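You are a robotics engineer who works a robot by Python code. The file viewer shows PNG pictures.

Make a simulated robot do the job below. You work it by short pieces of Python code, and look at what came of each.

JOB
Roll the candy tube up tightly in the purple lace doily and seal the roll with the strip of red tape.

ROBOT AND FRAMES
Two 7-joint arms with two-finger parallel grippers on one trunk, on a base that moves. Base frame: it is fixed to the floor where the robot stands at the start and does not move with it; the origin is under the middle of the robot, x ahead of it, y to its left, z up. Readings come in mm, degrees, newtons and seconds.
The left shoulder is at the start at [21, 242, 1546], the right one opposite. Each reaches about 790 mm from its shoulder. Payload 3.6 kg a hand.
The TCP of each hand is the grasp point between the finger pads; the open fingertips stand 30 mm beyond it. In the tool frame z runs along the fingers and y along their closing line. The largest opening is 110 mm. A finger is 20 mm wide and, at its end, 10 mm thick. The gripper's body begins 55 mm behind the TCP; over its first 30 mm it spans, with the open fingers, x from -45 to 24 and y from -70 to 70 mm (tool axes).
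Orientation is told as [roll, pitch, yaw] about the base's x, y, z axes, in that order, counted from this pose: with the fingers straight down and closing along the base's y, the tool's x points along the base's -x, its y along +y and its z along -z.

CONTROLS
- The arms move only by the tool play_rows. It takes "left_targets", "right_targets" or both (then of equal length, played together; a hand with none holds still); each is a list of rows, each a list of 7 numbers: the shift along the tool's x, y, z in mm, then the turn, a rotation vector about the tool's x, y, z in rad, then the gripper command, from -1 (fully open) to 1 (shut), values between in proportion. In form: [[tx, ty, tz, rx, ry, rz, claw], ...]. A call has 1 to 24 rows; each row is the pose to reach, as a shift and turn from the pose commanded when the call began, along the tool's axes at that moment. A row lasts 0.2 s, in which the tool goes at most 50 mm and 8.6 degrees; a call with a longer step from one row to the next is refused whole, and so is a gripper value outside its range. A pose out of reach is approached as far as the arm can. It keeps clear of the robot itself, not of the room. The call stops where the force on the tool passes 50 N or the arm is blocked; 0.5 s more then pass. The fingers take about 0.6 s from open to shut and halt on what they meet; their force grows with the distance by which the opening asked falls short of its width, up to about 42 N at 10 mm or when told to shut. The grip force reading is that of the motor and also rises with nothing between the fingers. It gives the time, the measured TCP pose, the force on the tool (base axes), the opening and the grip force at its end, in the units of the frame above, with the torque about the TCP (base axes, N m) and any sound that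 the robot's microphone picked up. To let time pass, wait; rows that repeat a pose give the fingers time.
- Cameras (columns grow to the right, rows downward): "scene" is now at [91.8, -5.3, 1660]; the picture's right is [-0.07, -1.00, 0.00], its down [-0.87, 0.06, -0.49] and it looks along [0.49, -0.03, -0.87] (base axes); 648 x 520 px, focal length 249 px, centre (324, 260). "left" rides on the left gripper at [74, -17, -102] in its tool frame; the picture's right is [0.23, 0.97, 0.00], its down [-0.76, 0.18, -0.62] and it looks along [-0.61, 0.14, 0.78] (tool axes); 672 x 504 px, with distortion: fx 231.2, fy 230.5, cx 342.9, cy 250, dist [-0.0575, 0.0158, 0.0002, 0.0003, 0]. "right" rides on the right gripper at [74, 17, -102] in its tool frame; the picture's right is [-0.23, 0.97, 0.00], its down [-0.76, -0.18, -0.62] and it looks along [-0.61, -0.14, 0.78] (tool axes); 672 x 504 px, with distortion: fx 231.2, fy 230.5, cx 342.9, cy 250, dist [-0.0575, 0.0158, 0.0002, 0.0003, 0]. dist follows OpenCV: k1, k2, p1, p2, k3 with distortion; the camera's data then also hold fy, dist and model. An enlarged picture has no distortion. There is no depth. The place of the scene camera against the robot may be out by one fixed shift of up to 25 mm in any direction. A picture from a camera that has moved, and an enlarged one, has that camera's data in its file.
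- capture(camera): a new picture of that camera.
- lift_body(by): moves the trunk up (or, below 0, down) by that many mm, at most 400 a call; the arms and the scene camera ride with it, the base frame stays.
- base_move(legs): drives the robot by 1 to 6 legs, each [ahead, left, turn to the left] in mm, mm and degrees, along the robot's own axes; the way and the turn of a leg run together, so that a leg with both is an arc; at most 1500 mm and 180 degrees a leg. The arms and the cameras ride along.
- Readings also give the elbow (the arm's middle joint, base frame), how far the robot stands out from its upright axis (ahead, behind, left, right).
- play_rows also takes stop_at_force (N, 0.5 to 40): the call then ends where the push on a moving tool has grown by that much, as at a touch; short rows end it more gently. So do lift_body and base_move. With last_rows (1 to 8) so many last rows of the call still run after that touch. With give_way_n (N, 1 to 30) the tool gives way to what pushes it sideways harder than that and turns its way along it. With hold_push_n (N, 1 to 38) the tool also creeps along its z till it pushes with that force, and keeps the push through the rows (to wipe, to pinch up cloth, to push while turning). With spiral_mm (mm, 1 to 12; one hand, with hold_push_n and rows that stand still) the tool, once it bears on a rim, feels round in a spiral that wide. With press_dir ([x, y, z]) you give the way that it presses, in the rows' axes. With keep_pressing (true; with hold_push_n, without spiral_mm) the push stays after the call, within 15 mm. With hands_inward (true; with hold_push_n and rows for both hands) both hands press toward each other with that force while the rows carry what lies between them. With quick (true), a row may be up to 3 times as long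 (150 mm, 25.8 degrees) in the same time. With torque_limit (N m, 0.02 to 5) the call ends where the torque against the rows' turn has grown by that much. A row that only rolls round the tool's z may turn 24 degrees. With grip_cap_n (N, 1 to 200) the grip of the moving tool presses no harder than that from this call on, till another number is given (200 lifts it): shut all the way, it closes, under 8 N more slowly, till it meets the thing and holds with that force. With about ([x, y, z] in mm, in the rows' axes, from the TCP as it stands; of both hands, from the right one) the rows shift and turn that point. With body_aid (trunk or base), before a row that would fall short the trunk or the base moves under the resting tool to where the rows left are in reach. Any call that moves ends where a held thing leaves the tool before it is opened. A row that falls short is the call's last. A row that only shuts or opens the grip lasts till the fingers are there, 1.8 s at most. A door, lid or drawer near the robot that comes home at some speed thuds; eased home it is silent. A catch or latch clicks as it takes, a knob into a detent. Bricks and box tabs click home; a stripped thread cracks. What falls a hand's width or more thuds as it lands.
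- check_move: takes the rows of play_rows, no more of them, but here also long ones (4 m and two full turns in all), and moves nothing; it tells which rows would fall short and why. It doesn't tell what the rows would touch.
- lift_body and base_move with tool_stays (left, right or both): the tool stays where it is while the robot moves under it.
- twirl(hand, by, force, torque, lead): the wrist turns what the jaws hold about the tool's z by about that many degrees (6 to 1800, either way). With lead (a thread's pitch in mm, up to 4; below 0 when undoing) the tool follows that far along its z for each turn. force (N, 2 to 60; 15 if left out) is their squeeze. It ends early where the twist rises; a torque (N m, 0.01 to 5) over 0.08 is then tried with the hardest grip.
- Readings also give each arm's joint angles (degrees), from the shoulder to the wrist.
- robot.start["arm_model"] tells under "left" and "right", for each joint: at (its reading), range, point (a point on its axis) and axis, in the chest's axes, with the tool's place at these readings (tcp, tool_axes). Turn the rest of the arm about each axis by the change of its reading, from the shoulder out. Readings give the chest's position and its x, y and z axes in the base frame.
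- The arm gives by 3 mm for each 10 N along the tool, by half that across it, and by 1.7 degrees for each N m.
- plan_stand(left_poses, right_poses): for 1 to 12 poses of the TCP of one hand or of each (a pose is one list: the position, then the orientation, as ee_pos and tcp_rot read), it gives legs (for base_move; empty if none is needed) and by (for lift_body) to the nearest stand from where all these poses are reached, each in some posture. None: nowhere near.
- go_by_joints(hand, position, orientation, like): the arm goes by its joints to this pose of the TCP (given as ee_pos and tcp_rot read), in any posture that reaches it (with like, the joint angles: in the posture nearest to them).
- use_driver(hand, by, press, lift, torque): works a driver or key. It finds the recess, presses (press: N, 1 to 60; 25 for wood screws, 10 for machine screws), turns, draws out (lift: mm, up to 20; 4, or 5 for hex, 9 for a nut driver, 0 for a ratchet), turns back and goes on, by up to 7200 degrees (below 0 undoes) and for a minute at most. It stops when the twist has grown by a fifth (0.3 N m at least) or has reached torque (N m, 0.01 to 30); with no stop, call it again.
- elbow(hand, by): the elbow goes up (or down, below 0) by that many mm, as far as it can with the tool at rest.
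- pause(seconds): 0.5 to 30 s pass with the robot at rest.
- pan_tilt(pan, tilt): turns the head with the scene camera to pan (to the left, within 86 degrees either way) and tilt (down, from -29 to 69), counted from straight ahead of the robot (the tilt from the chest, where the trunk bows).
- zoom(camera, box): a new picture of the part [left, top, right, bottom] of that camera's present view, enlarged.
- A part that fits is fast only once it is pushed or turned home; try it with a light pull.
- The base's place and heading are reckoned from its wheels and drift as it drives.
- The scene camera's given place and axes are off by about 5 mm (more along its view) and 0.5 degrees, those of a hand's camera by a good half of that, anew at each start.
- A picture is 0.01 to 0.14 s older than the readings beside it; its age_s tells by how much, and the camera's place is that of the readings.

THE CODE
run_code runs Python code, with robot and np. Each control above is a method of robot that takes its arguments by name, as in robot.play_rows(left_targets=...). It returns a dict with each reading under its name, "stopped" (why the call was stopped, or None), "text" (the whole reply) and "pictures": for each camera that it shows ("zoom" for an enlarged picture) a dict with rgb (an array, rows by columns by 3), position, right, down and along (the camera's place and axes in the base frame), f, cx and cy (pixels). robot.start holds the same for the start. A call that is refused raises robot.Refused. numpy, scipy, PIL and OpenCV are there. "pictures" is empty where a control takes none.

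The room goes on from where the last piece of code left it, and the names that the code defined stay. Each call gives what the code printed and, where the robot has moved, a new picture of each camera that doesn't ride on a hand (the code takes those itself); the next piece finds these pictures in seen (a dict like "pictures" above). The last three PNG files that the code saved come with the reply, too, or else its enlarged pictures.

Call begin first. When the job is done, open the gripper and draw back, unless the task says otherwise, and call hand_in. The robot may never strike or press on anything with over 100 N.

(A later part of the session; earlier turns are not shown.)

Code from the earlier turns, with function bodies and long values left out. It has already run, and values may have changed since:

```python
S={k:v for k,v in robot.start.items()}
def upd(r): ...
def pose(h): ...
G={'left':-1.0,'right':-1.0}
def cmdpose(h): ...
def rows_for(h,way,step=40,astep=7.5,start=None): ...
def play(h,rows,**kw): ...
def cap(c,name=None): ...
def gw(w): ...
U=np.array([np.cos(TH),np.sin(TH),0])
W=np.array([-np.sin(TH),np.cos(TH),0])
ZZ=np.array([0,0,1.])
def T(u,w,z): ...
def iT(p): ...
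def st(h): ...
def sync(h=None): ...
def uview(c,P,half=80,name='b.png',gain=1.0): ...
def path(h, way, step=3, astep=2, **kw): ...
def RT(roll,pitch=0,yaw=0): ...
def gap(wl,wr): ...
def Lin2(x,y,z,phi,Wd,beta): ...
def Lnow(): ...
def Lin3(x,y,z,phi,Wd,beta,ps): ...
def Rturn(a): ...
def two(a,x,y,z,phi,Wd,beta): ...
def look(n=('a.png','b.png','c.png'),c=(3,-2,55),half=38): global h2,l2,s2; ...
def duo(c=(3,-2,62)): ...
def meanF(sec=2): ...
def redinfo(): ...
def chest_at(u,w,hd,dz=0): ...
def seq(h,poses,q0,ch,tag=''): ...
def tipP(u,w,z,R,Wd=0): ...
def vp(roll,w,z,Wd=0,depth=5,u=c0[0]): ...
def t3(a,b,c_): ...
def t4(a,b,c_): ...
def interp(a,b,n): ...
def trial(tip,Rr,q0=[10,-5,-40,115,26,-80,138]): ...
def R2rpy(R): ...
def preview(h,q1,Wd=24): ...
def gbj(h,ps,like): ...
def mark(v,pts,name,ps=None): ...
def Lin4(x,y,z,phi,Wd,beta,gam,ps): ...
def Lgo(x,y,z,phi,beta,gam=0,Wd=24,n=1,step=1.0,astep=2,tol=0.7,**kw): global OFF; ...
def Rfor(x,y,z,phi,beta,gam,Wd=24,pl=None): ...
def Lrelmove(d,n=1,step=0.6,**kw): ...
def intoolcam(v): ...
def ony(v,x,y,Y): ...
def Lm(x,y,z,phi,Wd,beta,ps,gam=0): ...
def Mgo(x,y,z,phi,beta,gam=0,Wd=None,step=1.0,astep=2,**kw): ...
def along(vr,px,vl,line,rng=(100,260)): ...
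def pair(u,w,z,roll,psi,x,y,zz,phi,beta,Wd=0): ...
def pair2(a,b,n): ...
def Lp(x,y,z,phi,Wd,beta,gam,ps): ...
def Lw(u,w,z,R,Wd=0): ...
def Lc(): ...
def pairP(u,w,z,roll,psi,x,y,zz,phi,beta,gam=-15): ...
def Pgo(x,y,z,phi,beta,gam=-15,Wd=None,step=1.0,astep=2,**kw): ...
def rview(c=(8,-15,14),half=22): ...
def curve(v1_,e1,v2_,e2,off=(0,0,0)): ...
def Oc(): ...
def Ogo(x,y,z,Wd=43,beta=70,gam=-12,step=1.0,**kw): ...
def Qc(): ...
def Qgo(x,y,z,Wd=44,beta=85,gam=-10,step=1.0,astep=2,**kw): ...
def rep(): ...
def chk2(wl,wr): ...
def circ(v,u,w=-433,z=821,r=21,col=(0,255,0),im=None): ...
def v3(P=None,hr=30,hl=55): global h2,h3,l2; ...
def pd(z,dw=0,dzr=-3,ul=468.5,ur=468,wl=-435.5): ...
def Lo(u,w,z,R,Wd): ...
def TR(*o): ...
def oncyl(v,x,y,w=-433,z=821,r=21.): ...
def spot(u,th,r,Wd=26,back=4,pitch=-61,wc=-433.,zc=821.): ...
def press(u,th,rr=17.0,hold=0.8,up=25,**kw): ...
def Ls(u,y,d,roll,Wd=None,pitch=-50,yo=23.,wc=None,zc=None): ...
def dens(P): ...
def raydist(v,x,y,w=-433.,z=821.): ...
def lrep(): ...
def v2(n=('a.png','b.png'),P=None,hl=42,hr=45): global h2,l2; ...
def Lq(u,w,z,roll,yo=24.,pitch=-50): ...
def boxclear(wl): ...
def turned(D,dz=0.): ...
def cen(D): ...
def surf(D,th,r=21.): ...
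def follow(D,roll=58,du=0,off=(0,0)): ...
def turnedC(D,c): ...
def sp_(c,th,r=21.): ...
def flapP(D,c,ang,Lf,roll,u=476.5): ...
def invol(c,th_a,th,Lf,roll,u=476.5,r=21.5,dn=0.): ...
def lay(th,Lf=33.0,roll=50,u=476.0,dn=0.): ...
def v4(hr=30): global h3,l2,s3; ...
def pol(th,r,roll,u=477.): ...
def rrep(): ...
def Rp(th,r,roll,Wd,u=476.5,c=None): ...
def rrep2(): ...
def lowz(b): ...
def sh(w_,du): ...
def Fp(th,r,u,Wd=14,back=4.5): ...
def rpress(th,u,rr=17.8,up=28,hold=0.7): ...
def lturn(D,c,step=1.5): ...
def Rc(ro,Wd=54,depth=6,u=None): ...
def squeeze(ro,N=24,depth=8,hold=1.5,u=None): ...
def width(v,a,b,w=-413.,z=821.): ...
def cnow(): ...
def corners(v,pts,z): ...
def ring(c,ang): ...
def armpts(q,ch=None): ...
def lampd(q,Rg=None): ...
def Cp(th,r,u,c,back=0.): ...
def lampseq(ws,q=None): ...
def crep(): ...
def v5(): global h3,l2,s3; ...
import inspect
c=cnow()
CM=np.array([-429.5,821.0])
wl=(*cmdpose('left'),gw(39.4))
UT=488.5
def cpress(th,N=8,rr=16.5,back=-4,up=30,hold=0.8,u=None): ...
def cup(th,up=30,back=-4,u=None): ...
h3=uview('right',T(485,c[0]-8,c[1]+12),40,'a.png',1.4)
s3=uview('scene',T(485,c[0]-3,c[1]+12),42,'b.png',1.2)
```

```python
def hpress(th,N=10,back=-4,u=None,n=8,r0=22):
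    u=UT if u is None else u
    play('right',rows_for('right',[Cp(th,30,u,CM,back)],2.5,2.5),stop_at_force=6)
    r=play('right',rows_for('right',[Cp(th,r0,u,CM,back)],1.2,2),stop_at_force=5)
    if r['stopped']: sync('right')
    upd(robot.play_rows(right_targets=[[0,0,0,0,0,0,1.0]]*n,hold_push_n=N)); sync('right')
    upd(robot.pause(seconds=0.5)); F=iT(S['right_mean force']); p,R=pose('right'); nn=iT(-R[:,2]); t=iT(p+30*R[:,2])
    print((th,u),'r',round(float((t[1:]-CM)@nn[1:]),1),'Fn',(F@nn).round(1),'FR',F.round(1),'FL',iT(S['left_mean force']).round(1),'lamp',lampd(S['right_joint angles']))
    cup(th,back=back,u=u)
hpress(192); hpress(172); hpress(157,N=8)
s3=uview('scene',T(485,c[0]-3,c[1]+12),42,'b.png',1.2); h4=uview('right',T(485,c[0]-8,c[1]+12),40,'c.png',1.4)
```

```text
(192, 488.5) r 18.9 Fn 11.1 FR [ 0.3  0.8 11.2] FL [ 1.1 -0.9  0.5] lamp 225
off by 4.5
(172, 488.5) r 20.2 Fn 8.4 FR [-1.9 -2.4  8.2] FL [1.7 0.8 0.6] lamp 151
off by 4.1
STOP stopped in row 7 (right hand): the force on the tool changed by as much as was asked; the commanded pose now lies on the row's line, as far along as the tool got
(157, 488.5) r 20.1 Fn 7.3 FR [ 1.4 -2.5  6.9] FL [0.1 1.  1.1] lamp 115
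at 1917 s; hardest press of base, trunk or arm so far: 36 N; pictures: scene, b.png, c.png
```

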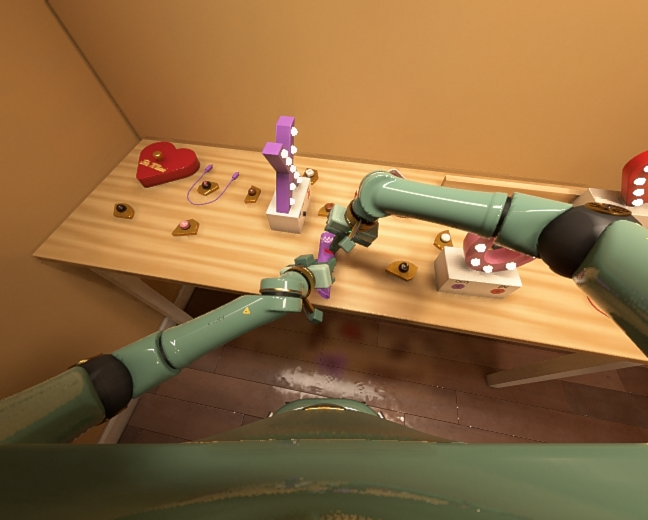

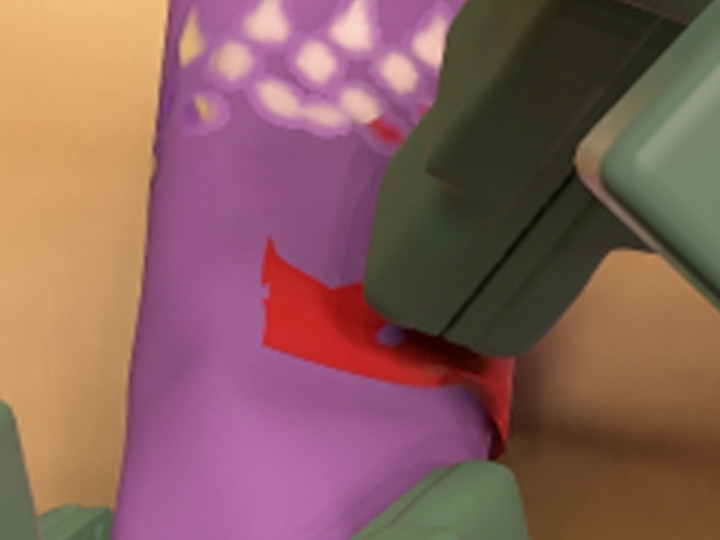

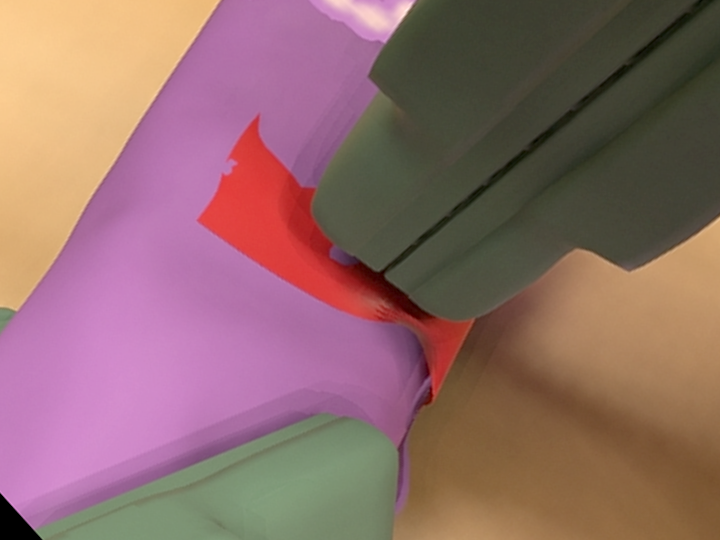

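```python
print(lampseq([Cp(140,30,UT,CM,-4),Cp(140,18,UT,CM,-4)]))
hpress(140,N=5,u=487.5)
path('right',[Cp(145,60,UT,CM,-4)],step=3,astep=3,stop_at_force=5)
s3=uview('scene',T(485,c[0]-3,c[1]+12),42,'b.png',1.2); h4=uview('right',T(485,c[0]-12,c[1]+8),40,'c.png',1.4)
```

```text
[(77, 0), (79, 0)]
STOP stopped in row 7 (right hand): the force on the tool changed by as much as was asked; the commanded pose now lies on the row's line, as far along as the tool got
(140, 487.5) r 20.4 Fn 3.4 FR [ 0.6 -1.7  3. ] FL [-0.6  2.1 -1.8] lamp 79
right T [ 489.5 -482.6  891.8] rot [34.8, 0.0, 13.1] F [-0.7 -0.   0.6] w 0.2 gf 0.1 q [ 64.  31. -82.  85.  99. -58.  70.] elb [ 341. -828. 1113.]
at 1928 s; hardest press of base, trunk or arm so far: 36 N; pictures: scene, b.png, c.png
```

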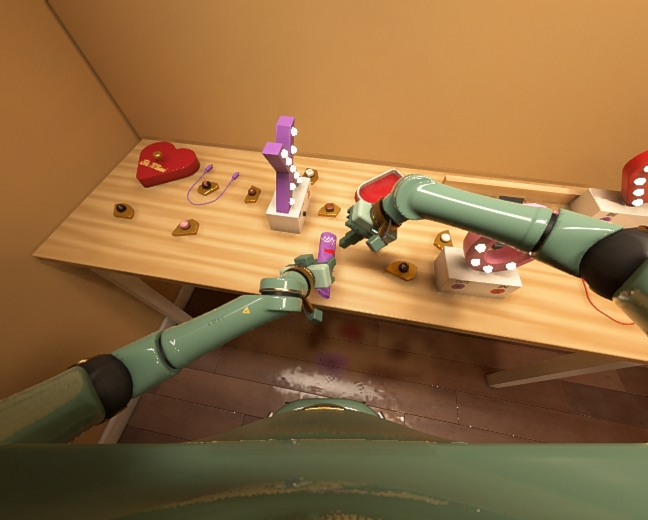

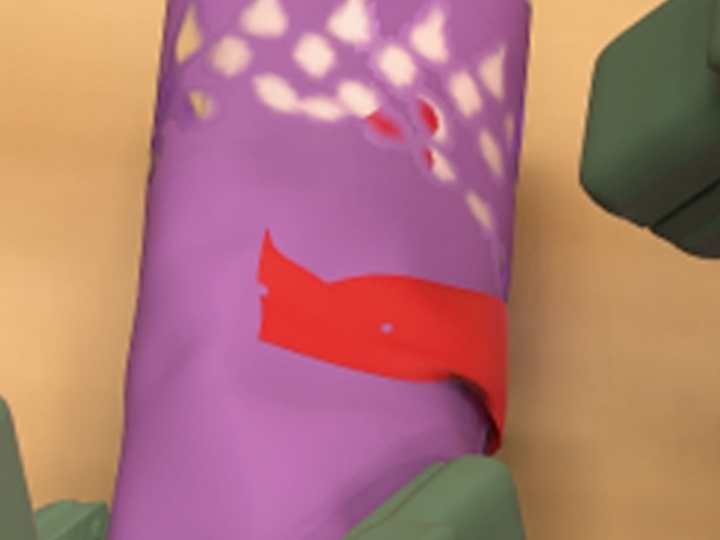

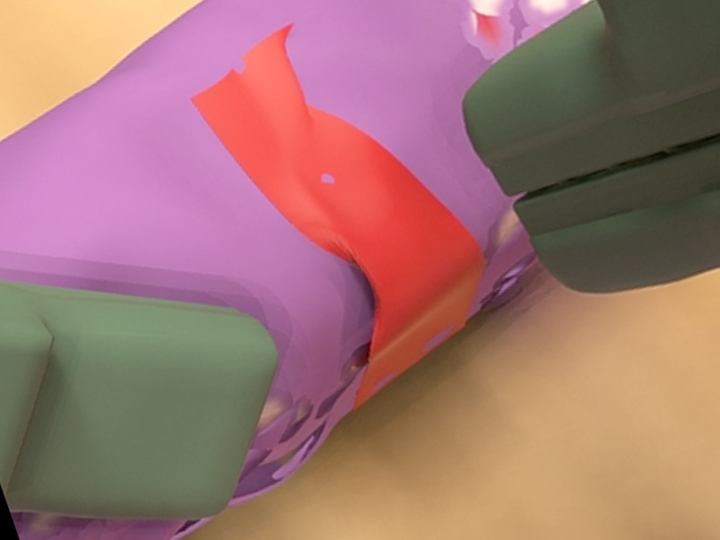

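```python
sync('left')
p0,R0=cmdpose('left')
G['left']=gw(38)
upd(robot.play_rows(left_targets=[[0,0,0,0,0,0,gw(x)] for x in (36,38,40,42,44,46,48,48,48)],grip_cap_n=200)); G['left']=gw(48)
lrep()
path('left',[(p0+3*ZZ+2*W,R0,gw(58))],step=0.5,stop_at_force=4)
lrep()
s3=uview('scene',T(450,c[0],c[1]),120,'b.png',1.2); l2=uview('left',T(452,c[0],c[1]),110,'c.png',1.4); h4=uview('right',T(485,c[0]-5,c[1]+8),50,'a.png',1.4)
```

```text
pad corner [ 462.9 -444.5  858.7] yd [-37.4, -14.9] other [10.1, -14.9] roll -46.4 W 48.0 0.1 FL [ 0.4 -0.4  0.7] FR [ 0.1 -0.1 -0.2]
left T [ 436.7 -420.2  844.9] rot [0.0, 0.1, 0.2] F [-1.3  0.1 -0.1] w 57.0 gf 0.1 q [  52.    5.  -66.   72.   80. -112.   71.] elb [ 226. -220. 1049.]
pad corner [ 453.2 -456.7  830.3] yd [-28.6, 1.9] other [28.4, 1.9] roll -22.0 W 57.0 0.3 FL [ 0.4 -0.3  0.3] FR [-0.3  0.1  0.3]
at 1938 s; hardest press of base, trunk or arm so far: 36 N; pictures: scene, b.png, c.png, a.png
```

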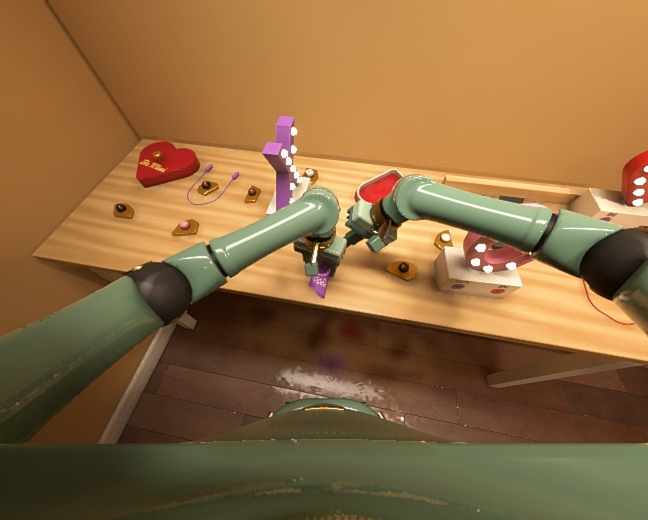

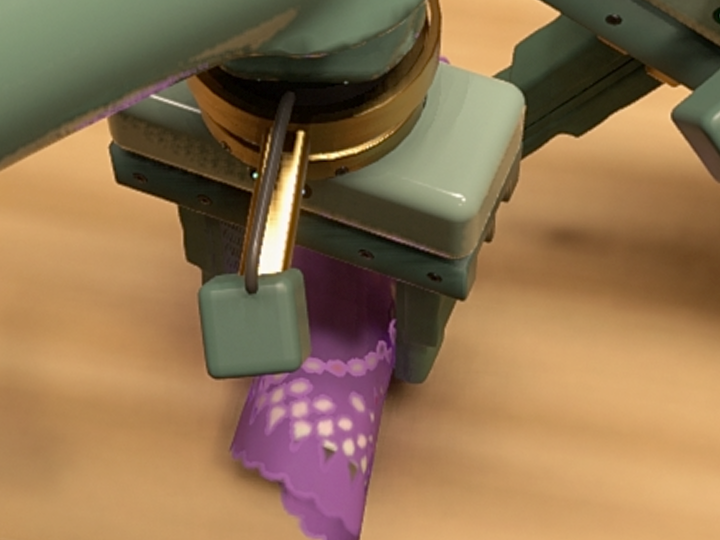

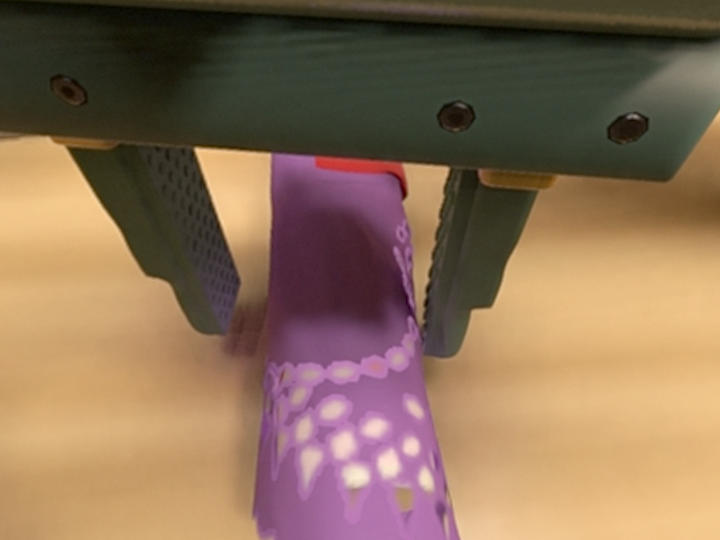

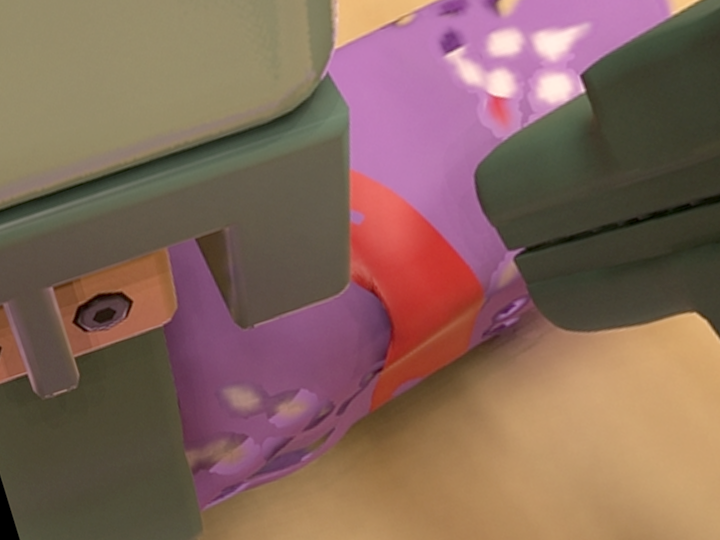

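```python
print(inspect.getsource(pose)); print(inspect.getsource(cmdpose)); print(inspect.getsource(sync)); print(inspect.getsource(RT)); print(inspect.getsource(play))
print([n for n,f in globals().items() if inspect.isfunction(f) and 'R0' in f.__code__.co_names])
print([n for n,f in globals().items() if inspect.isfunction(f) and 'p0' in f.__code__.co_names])
R0=np.diag([-1.,1.,-1.])
print(pose('left'),cmdpose('left'),pose('right'),cmdpose('right'))
print(S['text'][-1500:])
```

```text
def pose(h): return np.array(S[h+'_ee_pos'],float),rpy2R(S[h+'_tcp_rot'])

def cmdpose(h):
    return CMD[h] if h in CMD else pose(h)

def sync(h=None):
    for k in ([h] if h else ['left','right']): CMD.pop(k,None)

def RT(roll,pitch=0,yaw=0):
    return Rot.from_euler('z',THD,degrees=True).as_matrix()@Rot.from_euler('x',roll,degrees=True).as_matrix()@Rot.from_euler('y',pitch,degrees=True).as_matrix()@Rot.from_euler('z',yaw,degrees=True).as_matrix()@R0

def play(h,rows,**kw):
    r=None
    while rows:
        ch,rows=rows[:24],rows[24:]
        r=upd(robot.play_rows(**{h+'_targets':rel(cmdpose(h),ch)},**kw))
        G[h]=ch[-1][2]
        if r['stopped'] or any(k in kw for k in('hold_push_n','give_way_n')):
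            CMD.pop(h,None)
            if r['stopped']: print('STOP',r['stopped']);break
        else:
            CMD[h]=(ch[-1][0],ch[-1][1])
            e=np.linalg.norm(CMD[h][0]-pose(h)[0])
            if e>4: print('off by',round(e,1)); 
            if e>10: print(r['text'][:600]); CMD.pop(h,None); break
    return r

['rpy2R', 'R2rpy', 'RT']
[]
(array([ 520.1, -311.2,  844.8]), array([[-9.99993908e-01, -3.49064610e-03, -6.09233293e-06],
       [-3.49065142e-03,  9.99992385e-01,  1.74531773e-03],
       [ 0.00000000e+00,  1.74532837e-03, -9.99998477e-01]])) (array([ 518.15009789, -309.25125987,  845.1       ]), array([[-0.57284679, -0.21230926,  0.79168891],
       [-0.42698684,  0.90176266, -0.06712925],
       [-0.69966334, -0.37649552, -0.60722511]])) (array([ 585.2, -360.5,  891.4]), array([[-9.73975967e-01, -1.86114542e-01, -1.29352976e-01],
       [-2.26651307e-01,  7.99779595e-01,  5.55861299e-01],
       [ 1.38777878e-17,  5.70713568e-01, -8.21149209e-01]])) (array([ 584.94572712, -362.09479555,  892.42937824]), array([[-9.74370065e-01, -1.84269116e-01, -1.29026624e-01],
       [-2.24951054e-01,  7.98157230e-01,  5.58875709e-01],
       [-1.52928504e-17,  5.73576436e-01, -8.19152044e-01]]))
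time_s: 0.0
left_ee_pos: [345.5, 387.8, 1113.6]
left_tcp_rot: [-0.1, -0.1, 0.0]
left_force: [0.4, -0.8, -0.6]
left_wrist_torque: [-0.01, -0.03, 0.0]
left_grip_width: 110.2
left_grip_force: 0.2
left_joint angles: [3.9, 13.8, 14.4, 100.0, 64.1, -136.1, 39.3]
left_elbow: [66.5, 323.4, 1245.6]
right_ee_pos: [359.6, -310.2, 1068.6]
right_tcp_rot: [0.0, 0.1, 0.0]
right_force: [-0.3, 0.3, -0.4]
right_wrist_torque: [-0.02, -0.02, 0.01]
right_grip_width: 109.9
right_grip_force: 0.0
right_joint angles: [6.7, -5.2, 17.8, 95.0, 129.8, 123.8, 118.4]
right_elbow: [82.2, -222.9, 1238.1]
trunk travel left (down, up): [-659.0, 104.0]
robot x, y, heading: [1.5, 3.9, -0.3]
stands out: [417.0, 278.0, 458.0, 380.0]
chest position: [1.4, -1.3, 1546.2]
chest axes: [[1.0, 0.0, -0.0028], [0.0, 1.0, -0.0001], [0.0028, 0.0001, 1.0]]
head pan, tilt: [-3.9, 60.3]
at 1938 s; hardest press of base, trunk or arm so far: 36 N; pictures: none, as the robot has not moved
```

```python
sync()
pl,Rl=pose('left'); wl=(pl,Rl,gw(57)); pr,Rr=pose('right')
print('gap now',gap(wl,(pr,Rr,1.0)))
ws=[(pr+20*U-10*W+25*ZZ,Rr,1.0),tipP(505,-500,950,RT(25,0,0))]
print([gap(wl,w_) for w_ in ws],lampseq(ws))
path('right',ws,step=3,astep=2,stop_at_force=5)
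upd(robot.play_rows(left_targets=[[0,0,0,0,0,0,gw(x)] for x in (61,65,69,73,77,81,85,85,85)])); G['left']=gw(85)
st('left')
s3=uview('scene',T(450,c[0],c[1]),150,'b.png',1.2); l2=uview('left',T(430,c[0],c[1]),110,'c.png',1.4); h4=uview('right',T(450,c[0]-5,c[1]+8),110,'a.png',1.4)
```

```text
gap now 0.8
[1.1, 9.6] [(92, 0), (141, 0)]
right T [ 504.4 -512.   977.4] rot [25.1, 0.2, 12.8] F [-0.9  0.   0.3] w 0.2 gf 0.0 q [ 78.  34. -84.  91. 108. -75.  84.] elb [ 365. -843. 1177.]
left T [ 436.8 -420.6  844.4] rot [0.0, 0.2, 0.2] F [ 0.5  0.1 -0.4] w 85.1 gf 0.0 q [  52.    4.  -66.   72.   80. -112.   71.] elb [ 228. -221. 1050.]
at 1948 s; hardest press of base, trunk or arm so far: 36 N; pictures: scene, b.png, c.png, a.png
```

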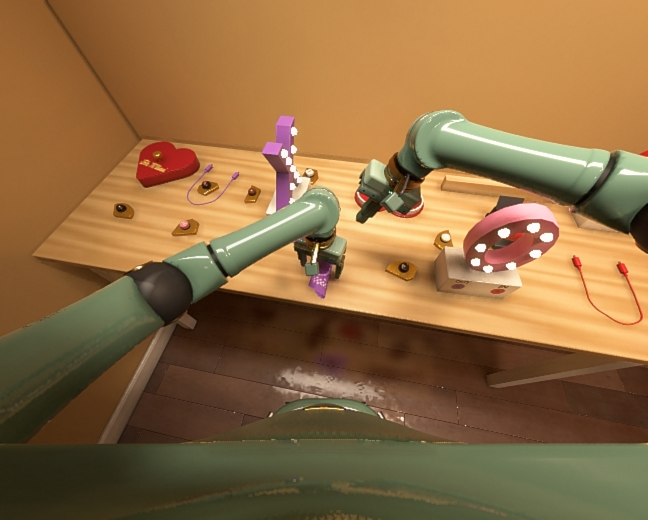

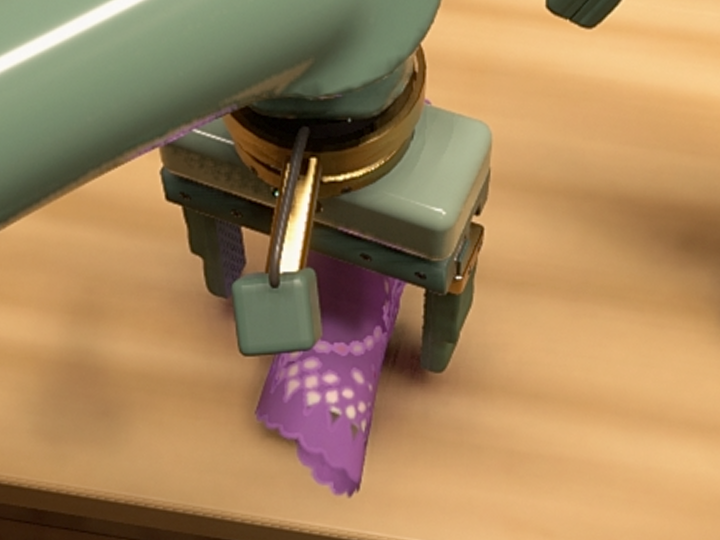

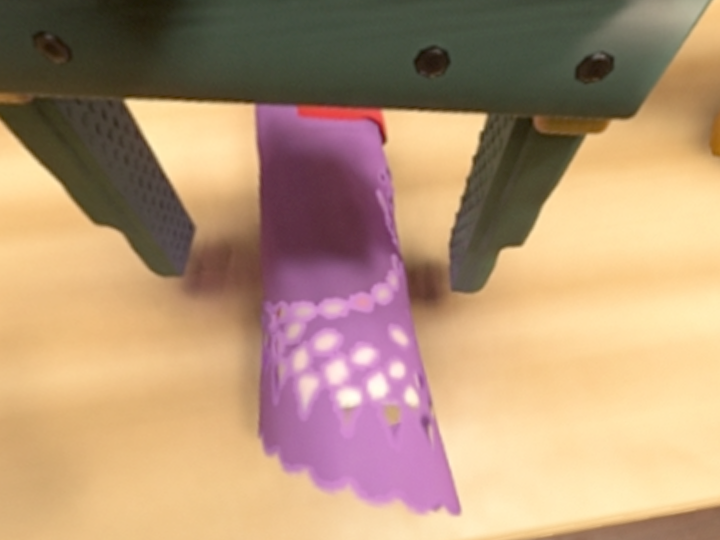

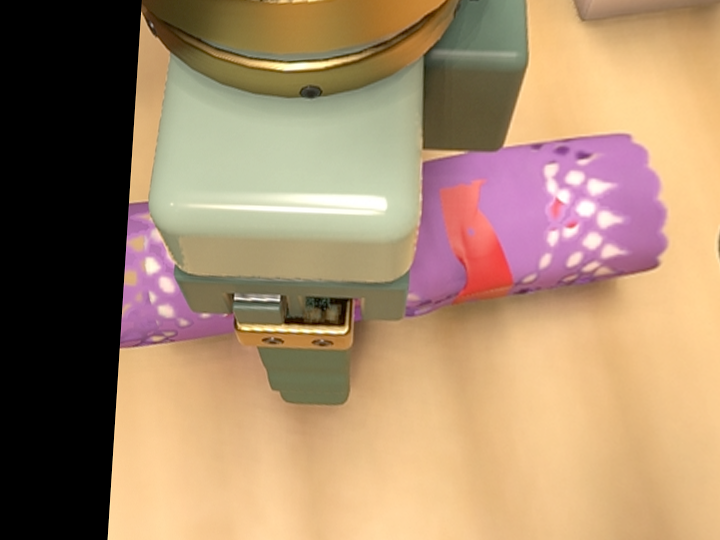

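```python
pl,Rl=pose('left')
path('left',[(pl+50*ZZ,Rl,gw(85))],step=3,stop_at_force=4)
path('left',[(pl+110*ZZ-90*U+20*W,Rl,gw(100))],step=8,stop_at_force=6)
upd(robot.pause(seconds=2))
s3=uview('scene',T(455,-420,821),125,'b.png',1.2); l2=uview('left',T(450,-420,821),110,'c.png',1.2); h4=uview('right',T(460,-425,821),110,'a.png',1.2)
```

```text
left T [ 438.8 -419.7  893.9] rot [0.0, 0.2, 0.2] F [ 0.7  0.3 -0.1] w 85.1 gf 0.0 q [  56.    6.  -65.   79.   89. -121.   79.] elb [ 237. -209. 1067.]
left T [ 349.9 -398.8  953.5] rot [-0.1, -0.3, 0.2] F [ 0.1 -0.   0.7] w 99.8 gf 0.0 q [  60.   20.  -72.  109.  107. -131.  106.] elb [ 229. -139. 1083.]
at 1959 s; hardest press of base, trunk or arm so far: 36 N; pictures: scene, b.png, c.png, a.png
```

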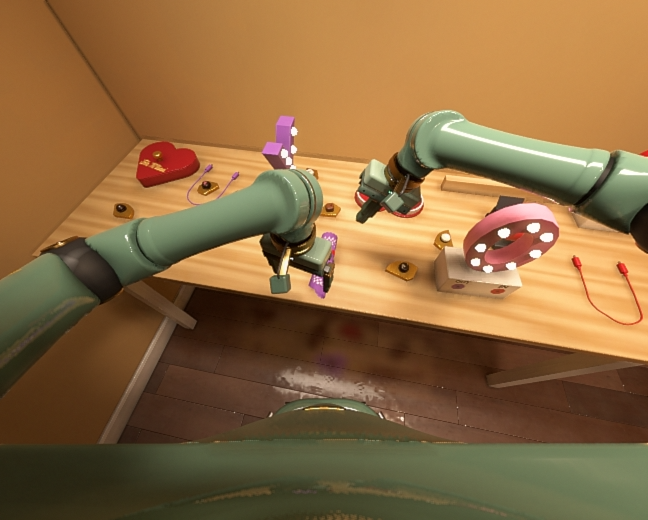

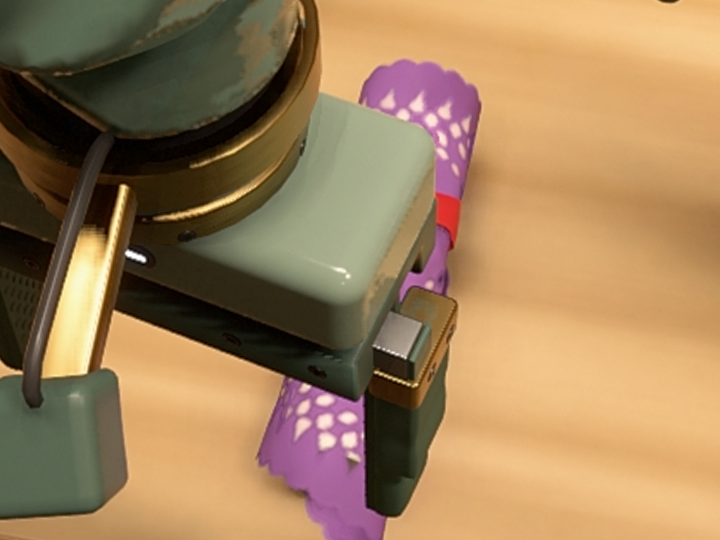

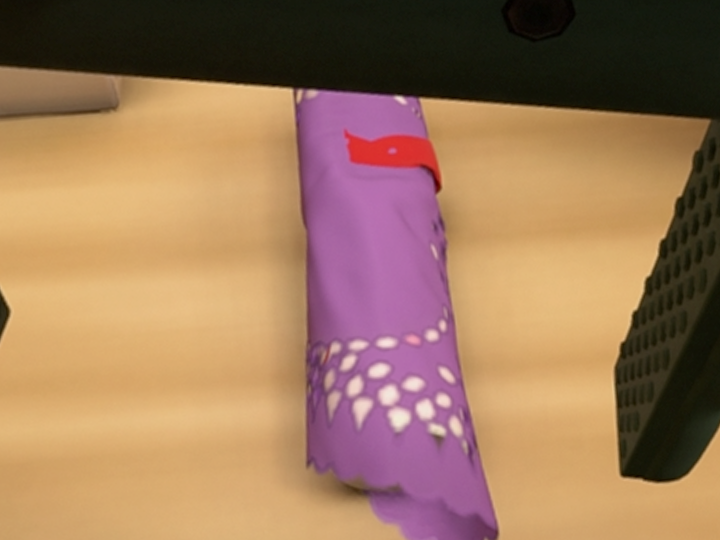

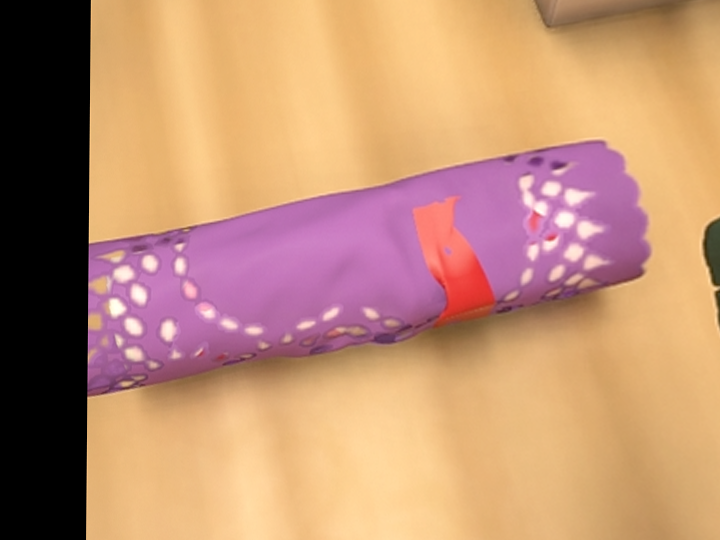

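```python
print(np.round(S['right_joint angles']), [ (j['range']) for j in robot.start['arm_model']['right']['joints']] if 'joints' in robot.start['arm_model']['right'] else robot.start['arm_model']['right'].keys())
camR=np.array([74,17,-102.])
pr,Rr=pose('right')
for ro,yw in [(35,0),(35,45),(35,70),(35,90),(35,-45),(35,-90),(45,60)]:
    Rw=RT(ro,0,yw); w_=tipP(480,-470,875,Rw)
    mids=[tipP(500,-490,940,RT(25+(ro-25)*k,0,yw*k)) for k in (0.33,0.66,1.0)]+[w_]
    print(ro,yw,'cam',iT(w_[0]+Rw@camR).round(0),lampseq(mids))
```

```text
[ 78.  34. -84.  91. 108. -75.  84.] dict_keys(['at', 'range', 'point', 'axis', 'slides', 'tcp', 'tool_axes'])
35 0 cam [ 406. -532.  993.] [(129, 0), (122, 0), (114, 0), (91, 0)]
35 45 cam [ 416. -579.  960.] [(128, 0), (119, 0), (110, 0), (89, 0)]
35 70 cam [ 439. -598.  947.] [(127, 0), (117, 0), (108, 0), (89, 0)]
35 90 cam [ 463. -606.  941.] [(126, 0), (116, 0), (107, 0), (88, 0)]
35 -45 cam [ 440. -493. 1020.] [(131, 0), (125, 0), (118, 0), (93, 0)]
35 -90 cam [ 497. -485. 1026.] [(133, 0), (129, 0), (124, 0), (96, 0)]
45 60 cam [ 428. -603.  929.] [(120, 0), (103, 0), (85, 0), (69, 0)]
at 1959 s; hardest press of base, trunk or arm so far: 36 N; pictures: none, as the robot has not moved
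```

```python
ws=[tipP(500,-490,930,RT(30,0,30)),tipP(498,-485,910,RT(38,0,60)),tipP(498,-480,862,RT(38,0,60))]
print(lampseq(ws), iT(ws[-1][0]+ws[-1][1]@camR).round(0))
if min(x[0] for x in lampseq(ws))>=68:
    path('right',ws[:2],step=4,astep=3,stop_at_force=5); print(lampd(S['right_joint angles']))
    path('right',ws[2:],step=3,astep=3,stop_at_force=4); print(lampd(S['right_joint angles']))
h4=uview('right',T(485,-445,824),36,'a.png',1.4); h5=uview('right',T(450,-435,821),110,'c.png',1.3)
```

```text
[(117, 0), (88, 0), (71, 0)] [ 446. -605.  932.]
right T [ 497.7 -503.8  933.3] rot [21.2, -32.2, 66.9] F [0.1 0.2 0.3] w 0.2 gf 0.1 q [ 62.  36. -73.  89. 103. -64.  10.] elb [ 329. -854. 1113.]
89
right T [ 495.9 -498.6  885.3] rot [21.2, -32.1, 66.7] F [0.2 0.5 0.2] w 0.2 gf 0.0 q [ 58.  33. -73.  83. 100. -60.   3.] elb [ 325. -840. 1092.]
71
at 1968 s; hardest press of base, trunk or arm so far: 36 N; pictures: scene, a.png, c.png
```

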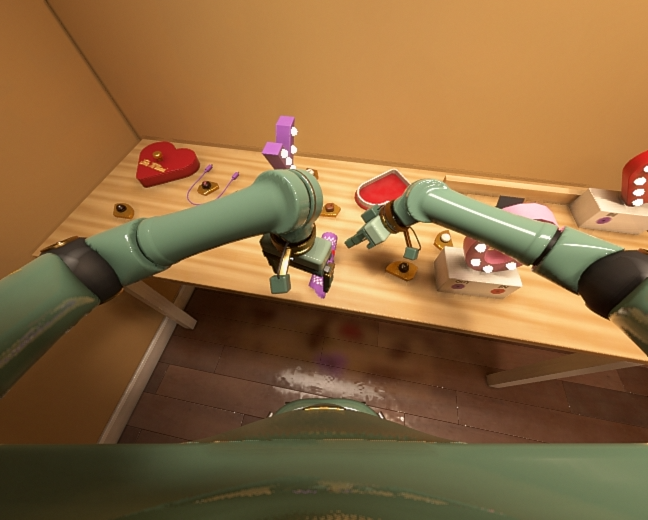

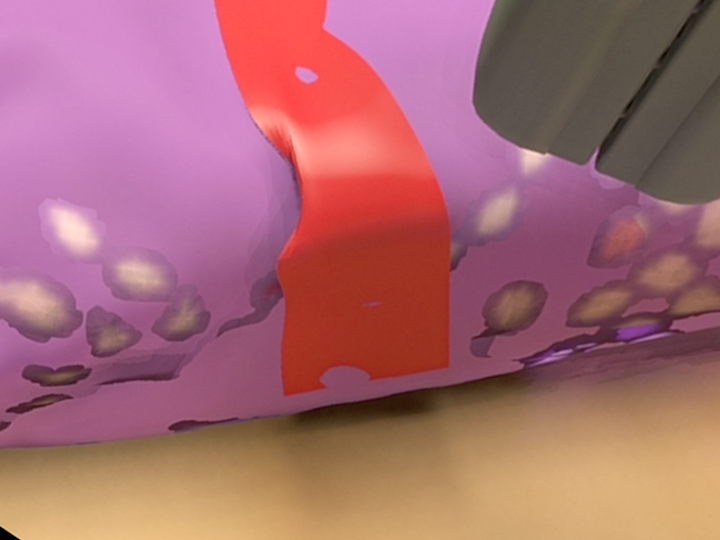

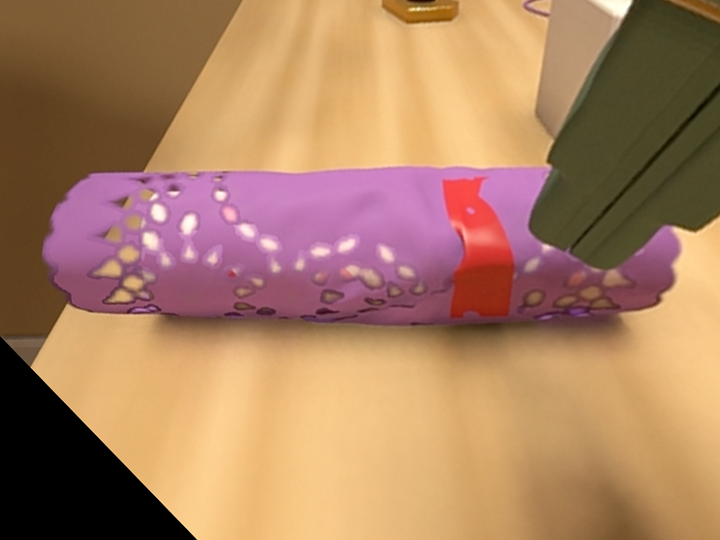

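```python
upd(robot.pause(seconds=30))
h6=uview('right',T(485,-445,824),36,'a.png',1.4); h7=uview('right',T(450,-435,821),110,'c.png',1.3)
def redmask(v):
    a=v['rgb'].astype(int); return (a[...,0]>150)&(a[...,0]-a[...,2]>90)&(a[...,0]-a[...,1]>90)
for v in (h4,h6):
    m=redmask(v); ys,xs=np.nonzero(m); print(m.sum(),xs.mean().round(1),ys.mean().round(1),ys.max())
print(width(h7,(360,168),(360,322),w=-428,z=821), width(h7,(130,172),(130,314),w=-428,z=821))
```

```text
55002 343.9 198.7 394
54958 344.2 198.3 394
(451, 450, 48.0, 3.9) (380, 379, 43.9, 5.7)
at 1998 s; hardest press of base, trunk or arm so far: 36 N; pictures: scene, a.png, c.png
```

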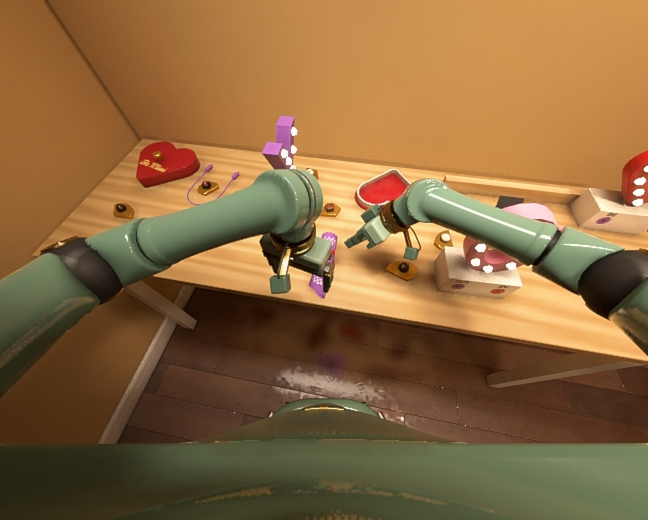

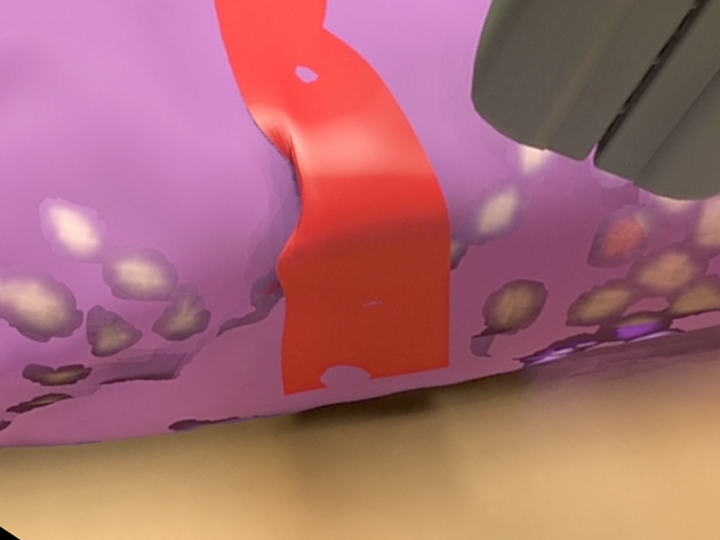

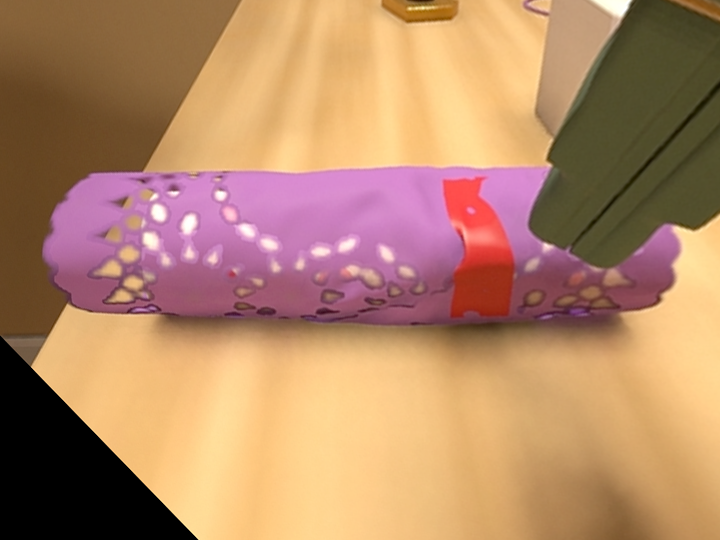

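```python
ws=[tipP(498,-485,915,RT(38,0,60)),tipP(480,-490,975,RT(25,0,30)),tipP(430,-510,1040,RT(15,0,0),Wd=60),tipP(370,-520,1080,RT(10,0,0),Wd=108)]
print(lampseq(ws))
pl,Rl=pose('left')
path('left',[(pl+40*ZZ+60*W-30*U,Rl,-1.0),(pl+90*ZZ+260*W-70*U,Rl,-1.0)],step=12,stop_at_force=8)
path('right',ws,step=8,astep=4,stop_at_force=6); print(lampd(S['right_joint angles']))
upd(robot.play_rows(left_targets=[[0,0,0,0,0,0,-1]]*3,right_targets=[[0,0,0,0,0,0,-1]]*3))
print(S['left_grip_width'],S['right_grip_width'])
s3=uview('scene',T(455,-425,821),125,'b.png',1.1)
from PIL import Image
a=robot.start['pictures']['scene']['rgb']; b=cap('scene')['rgb']
Image.fromarray(np.concatenate([a,b],1)).save('a.png')
```

```text
[(90, 0), (155, 0), (232, 0), (282, 0)]
left T [ 282.1 -138.5 1044. ] rot [0.0, -0.7, 0.1] F [-0.4 -0.3  0.4] w 109.2 gf 0.1 q [  55.   70.  -48.  129.  125. -124.   74.] elb [  51.   38. 1184.]
right T [ 370.1 -525.4 1110.1] rot [10.5, 0.0, 13.3] F [-0.1 -0.7 -0.2] w 108.0 gf 0.0 q [105.  36. -93. 121. 126. -94. 123.] elb [ 367. -848. 1301.]
277
109.2 108.0
at 2023 s; hardest press of base, trunk or arm so far: 36 N; pictures: scene, b.png, a.png
```

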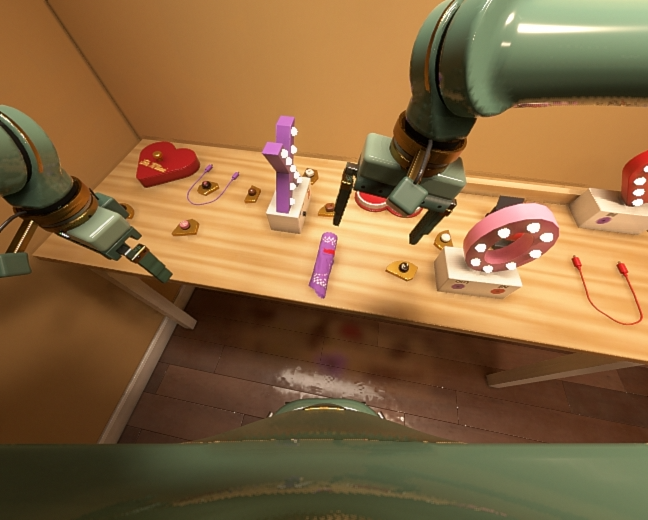

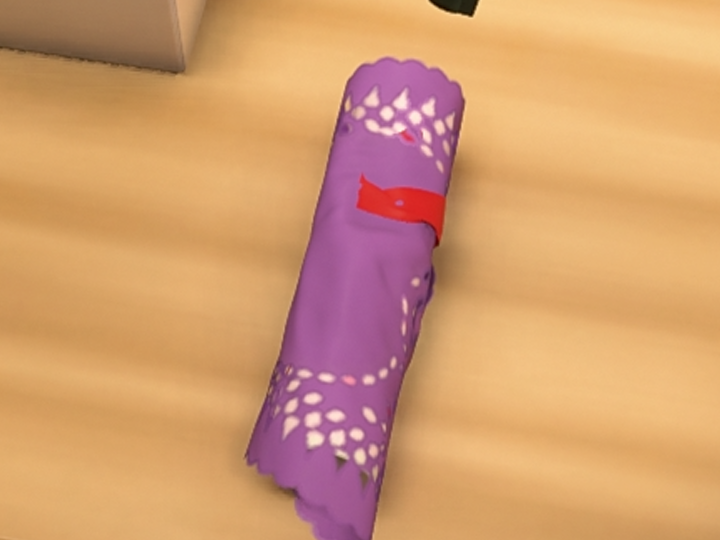

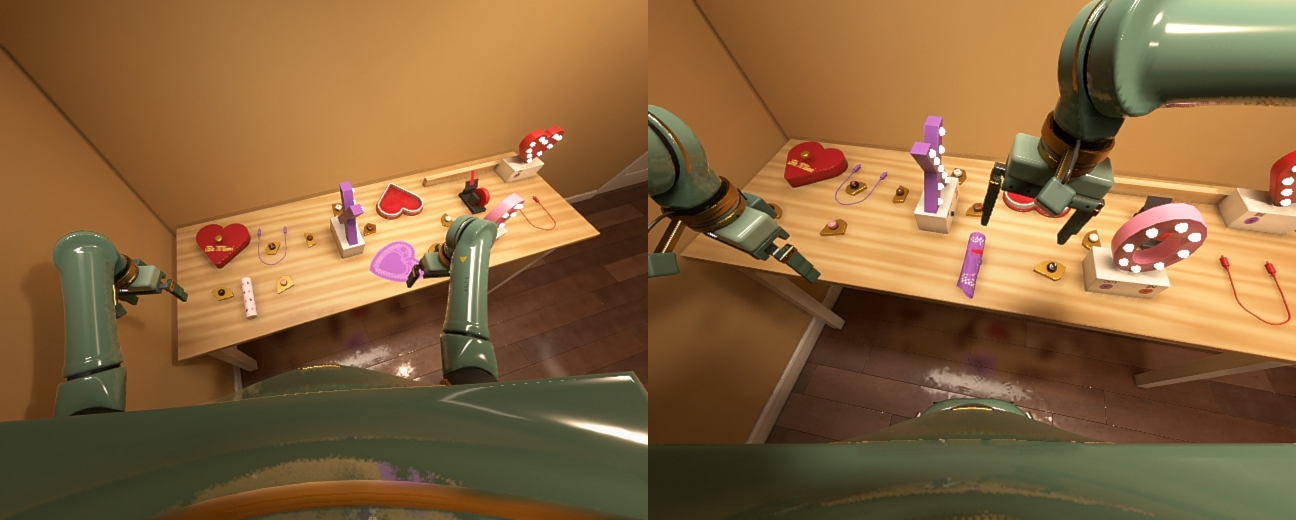

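Request:
hand_in()

```text
Handed in.
```

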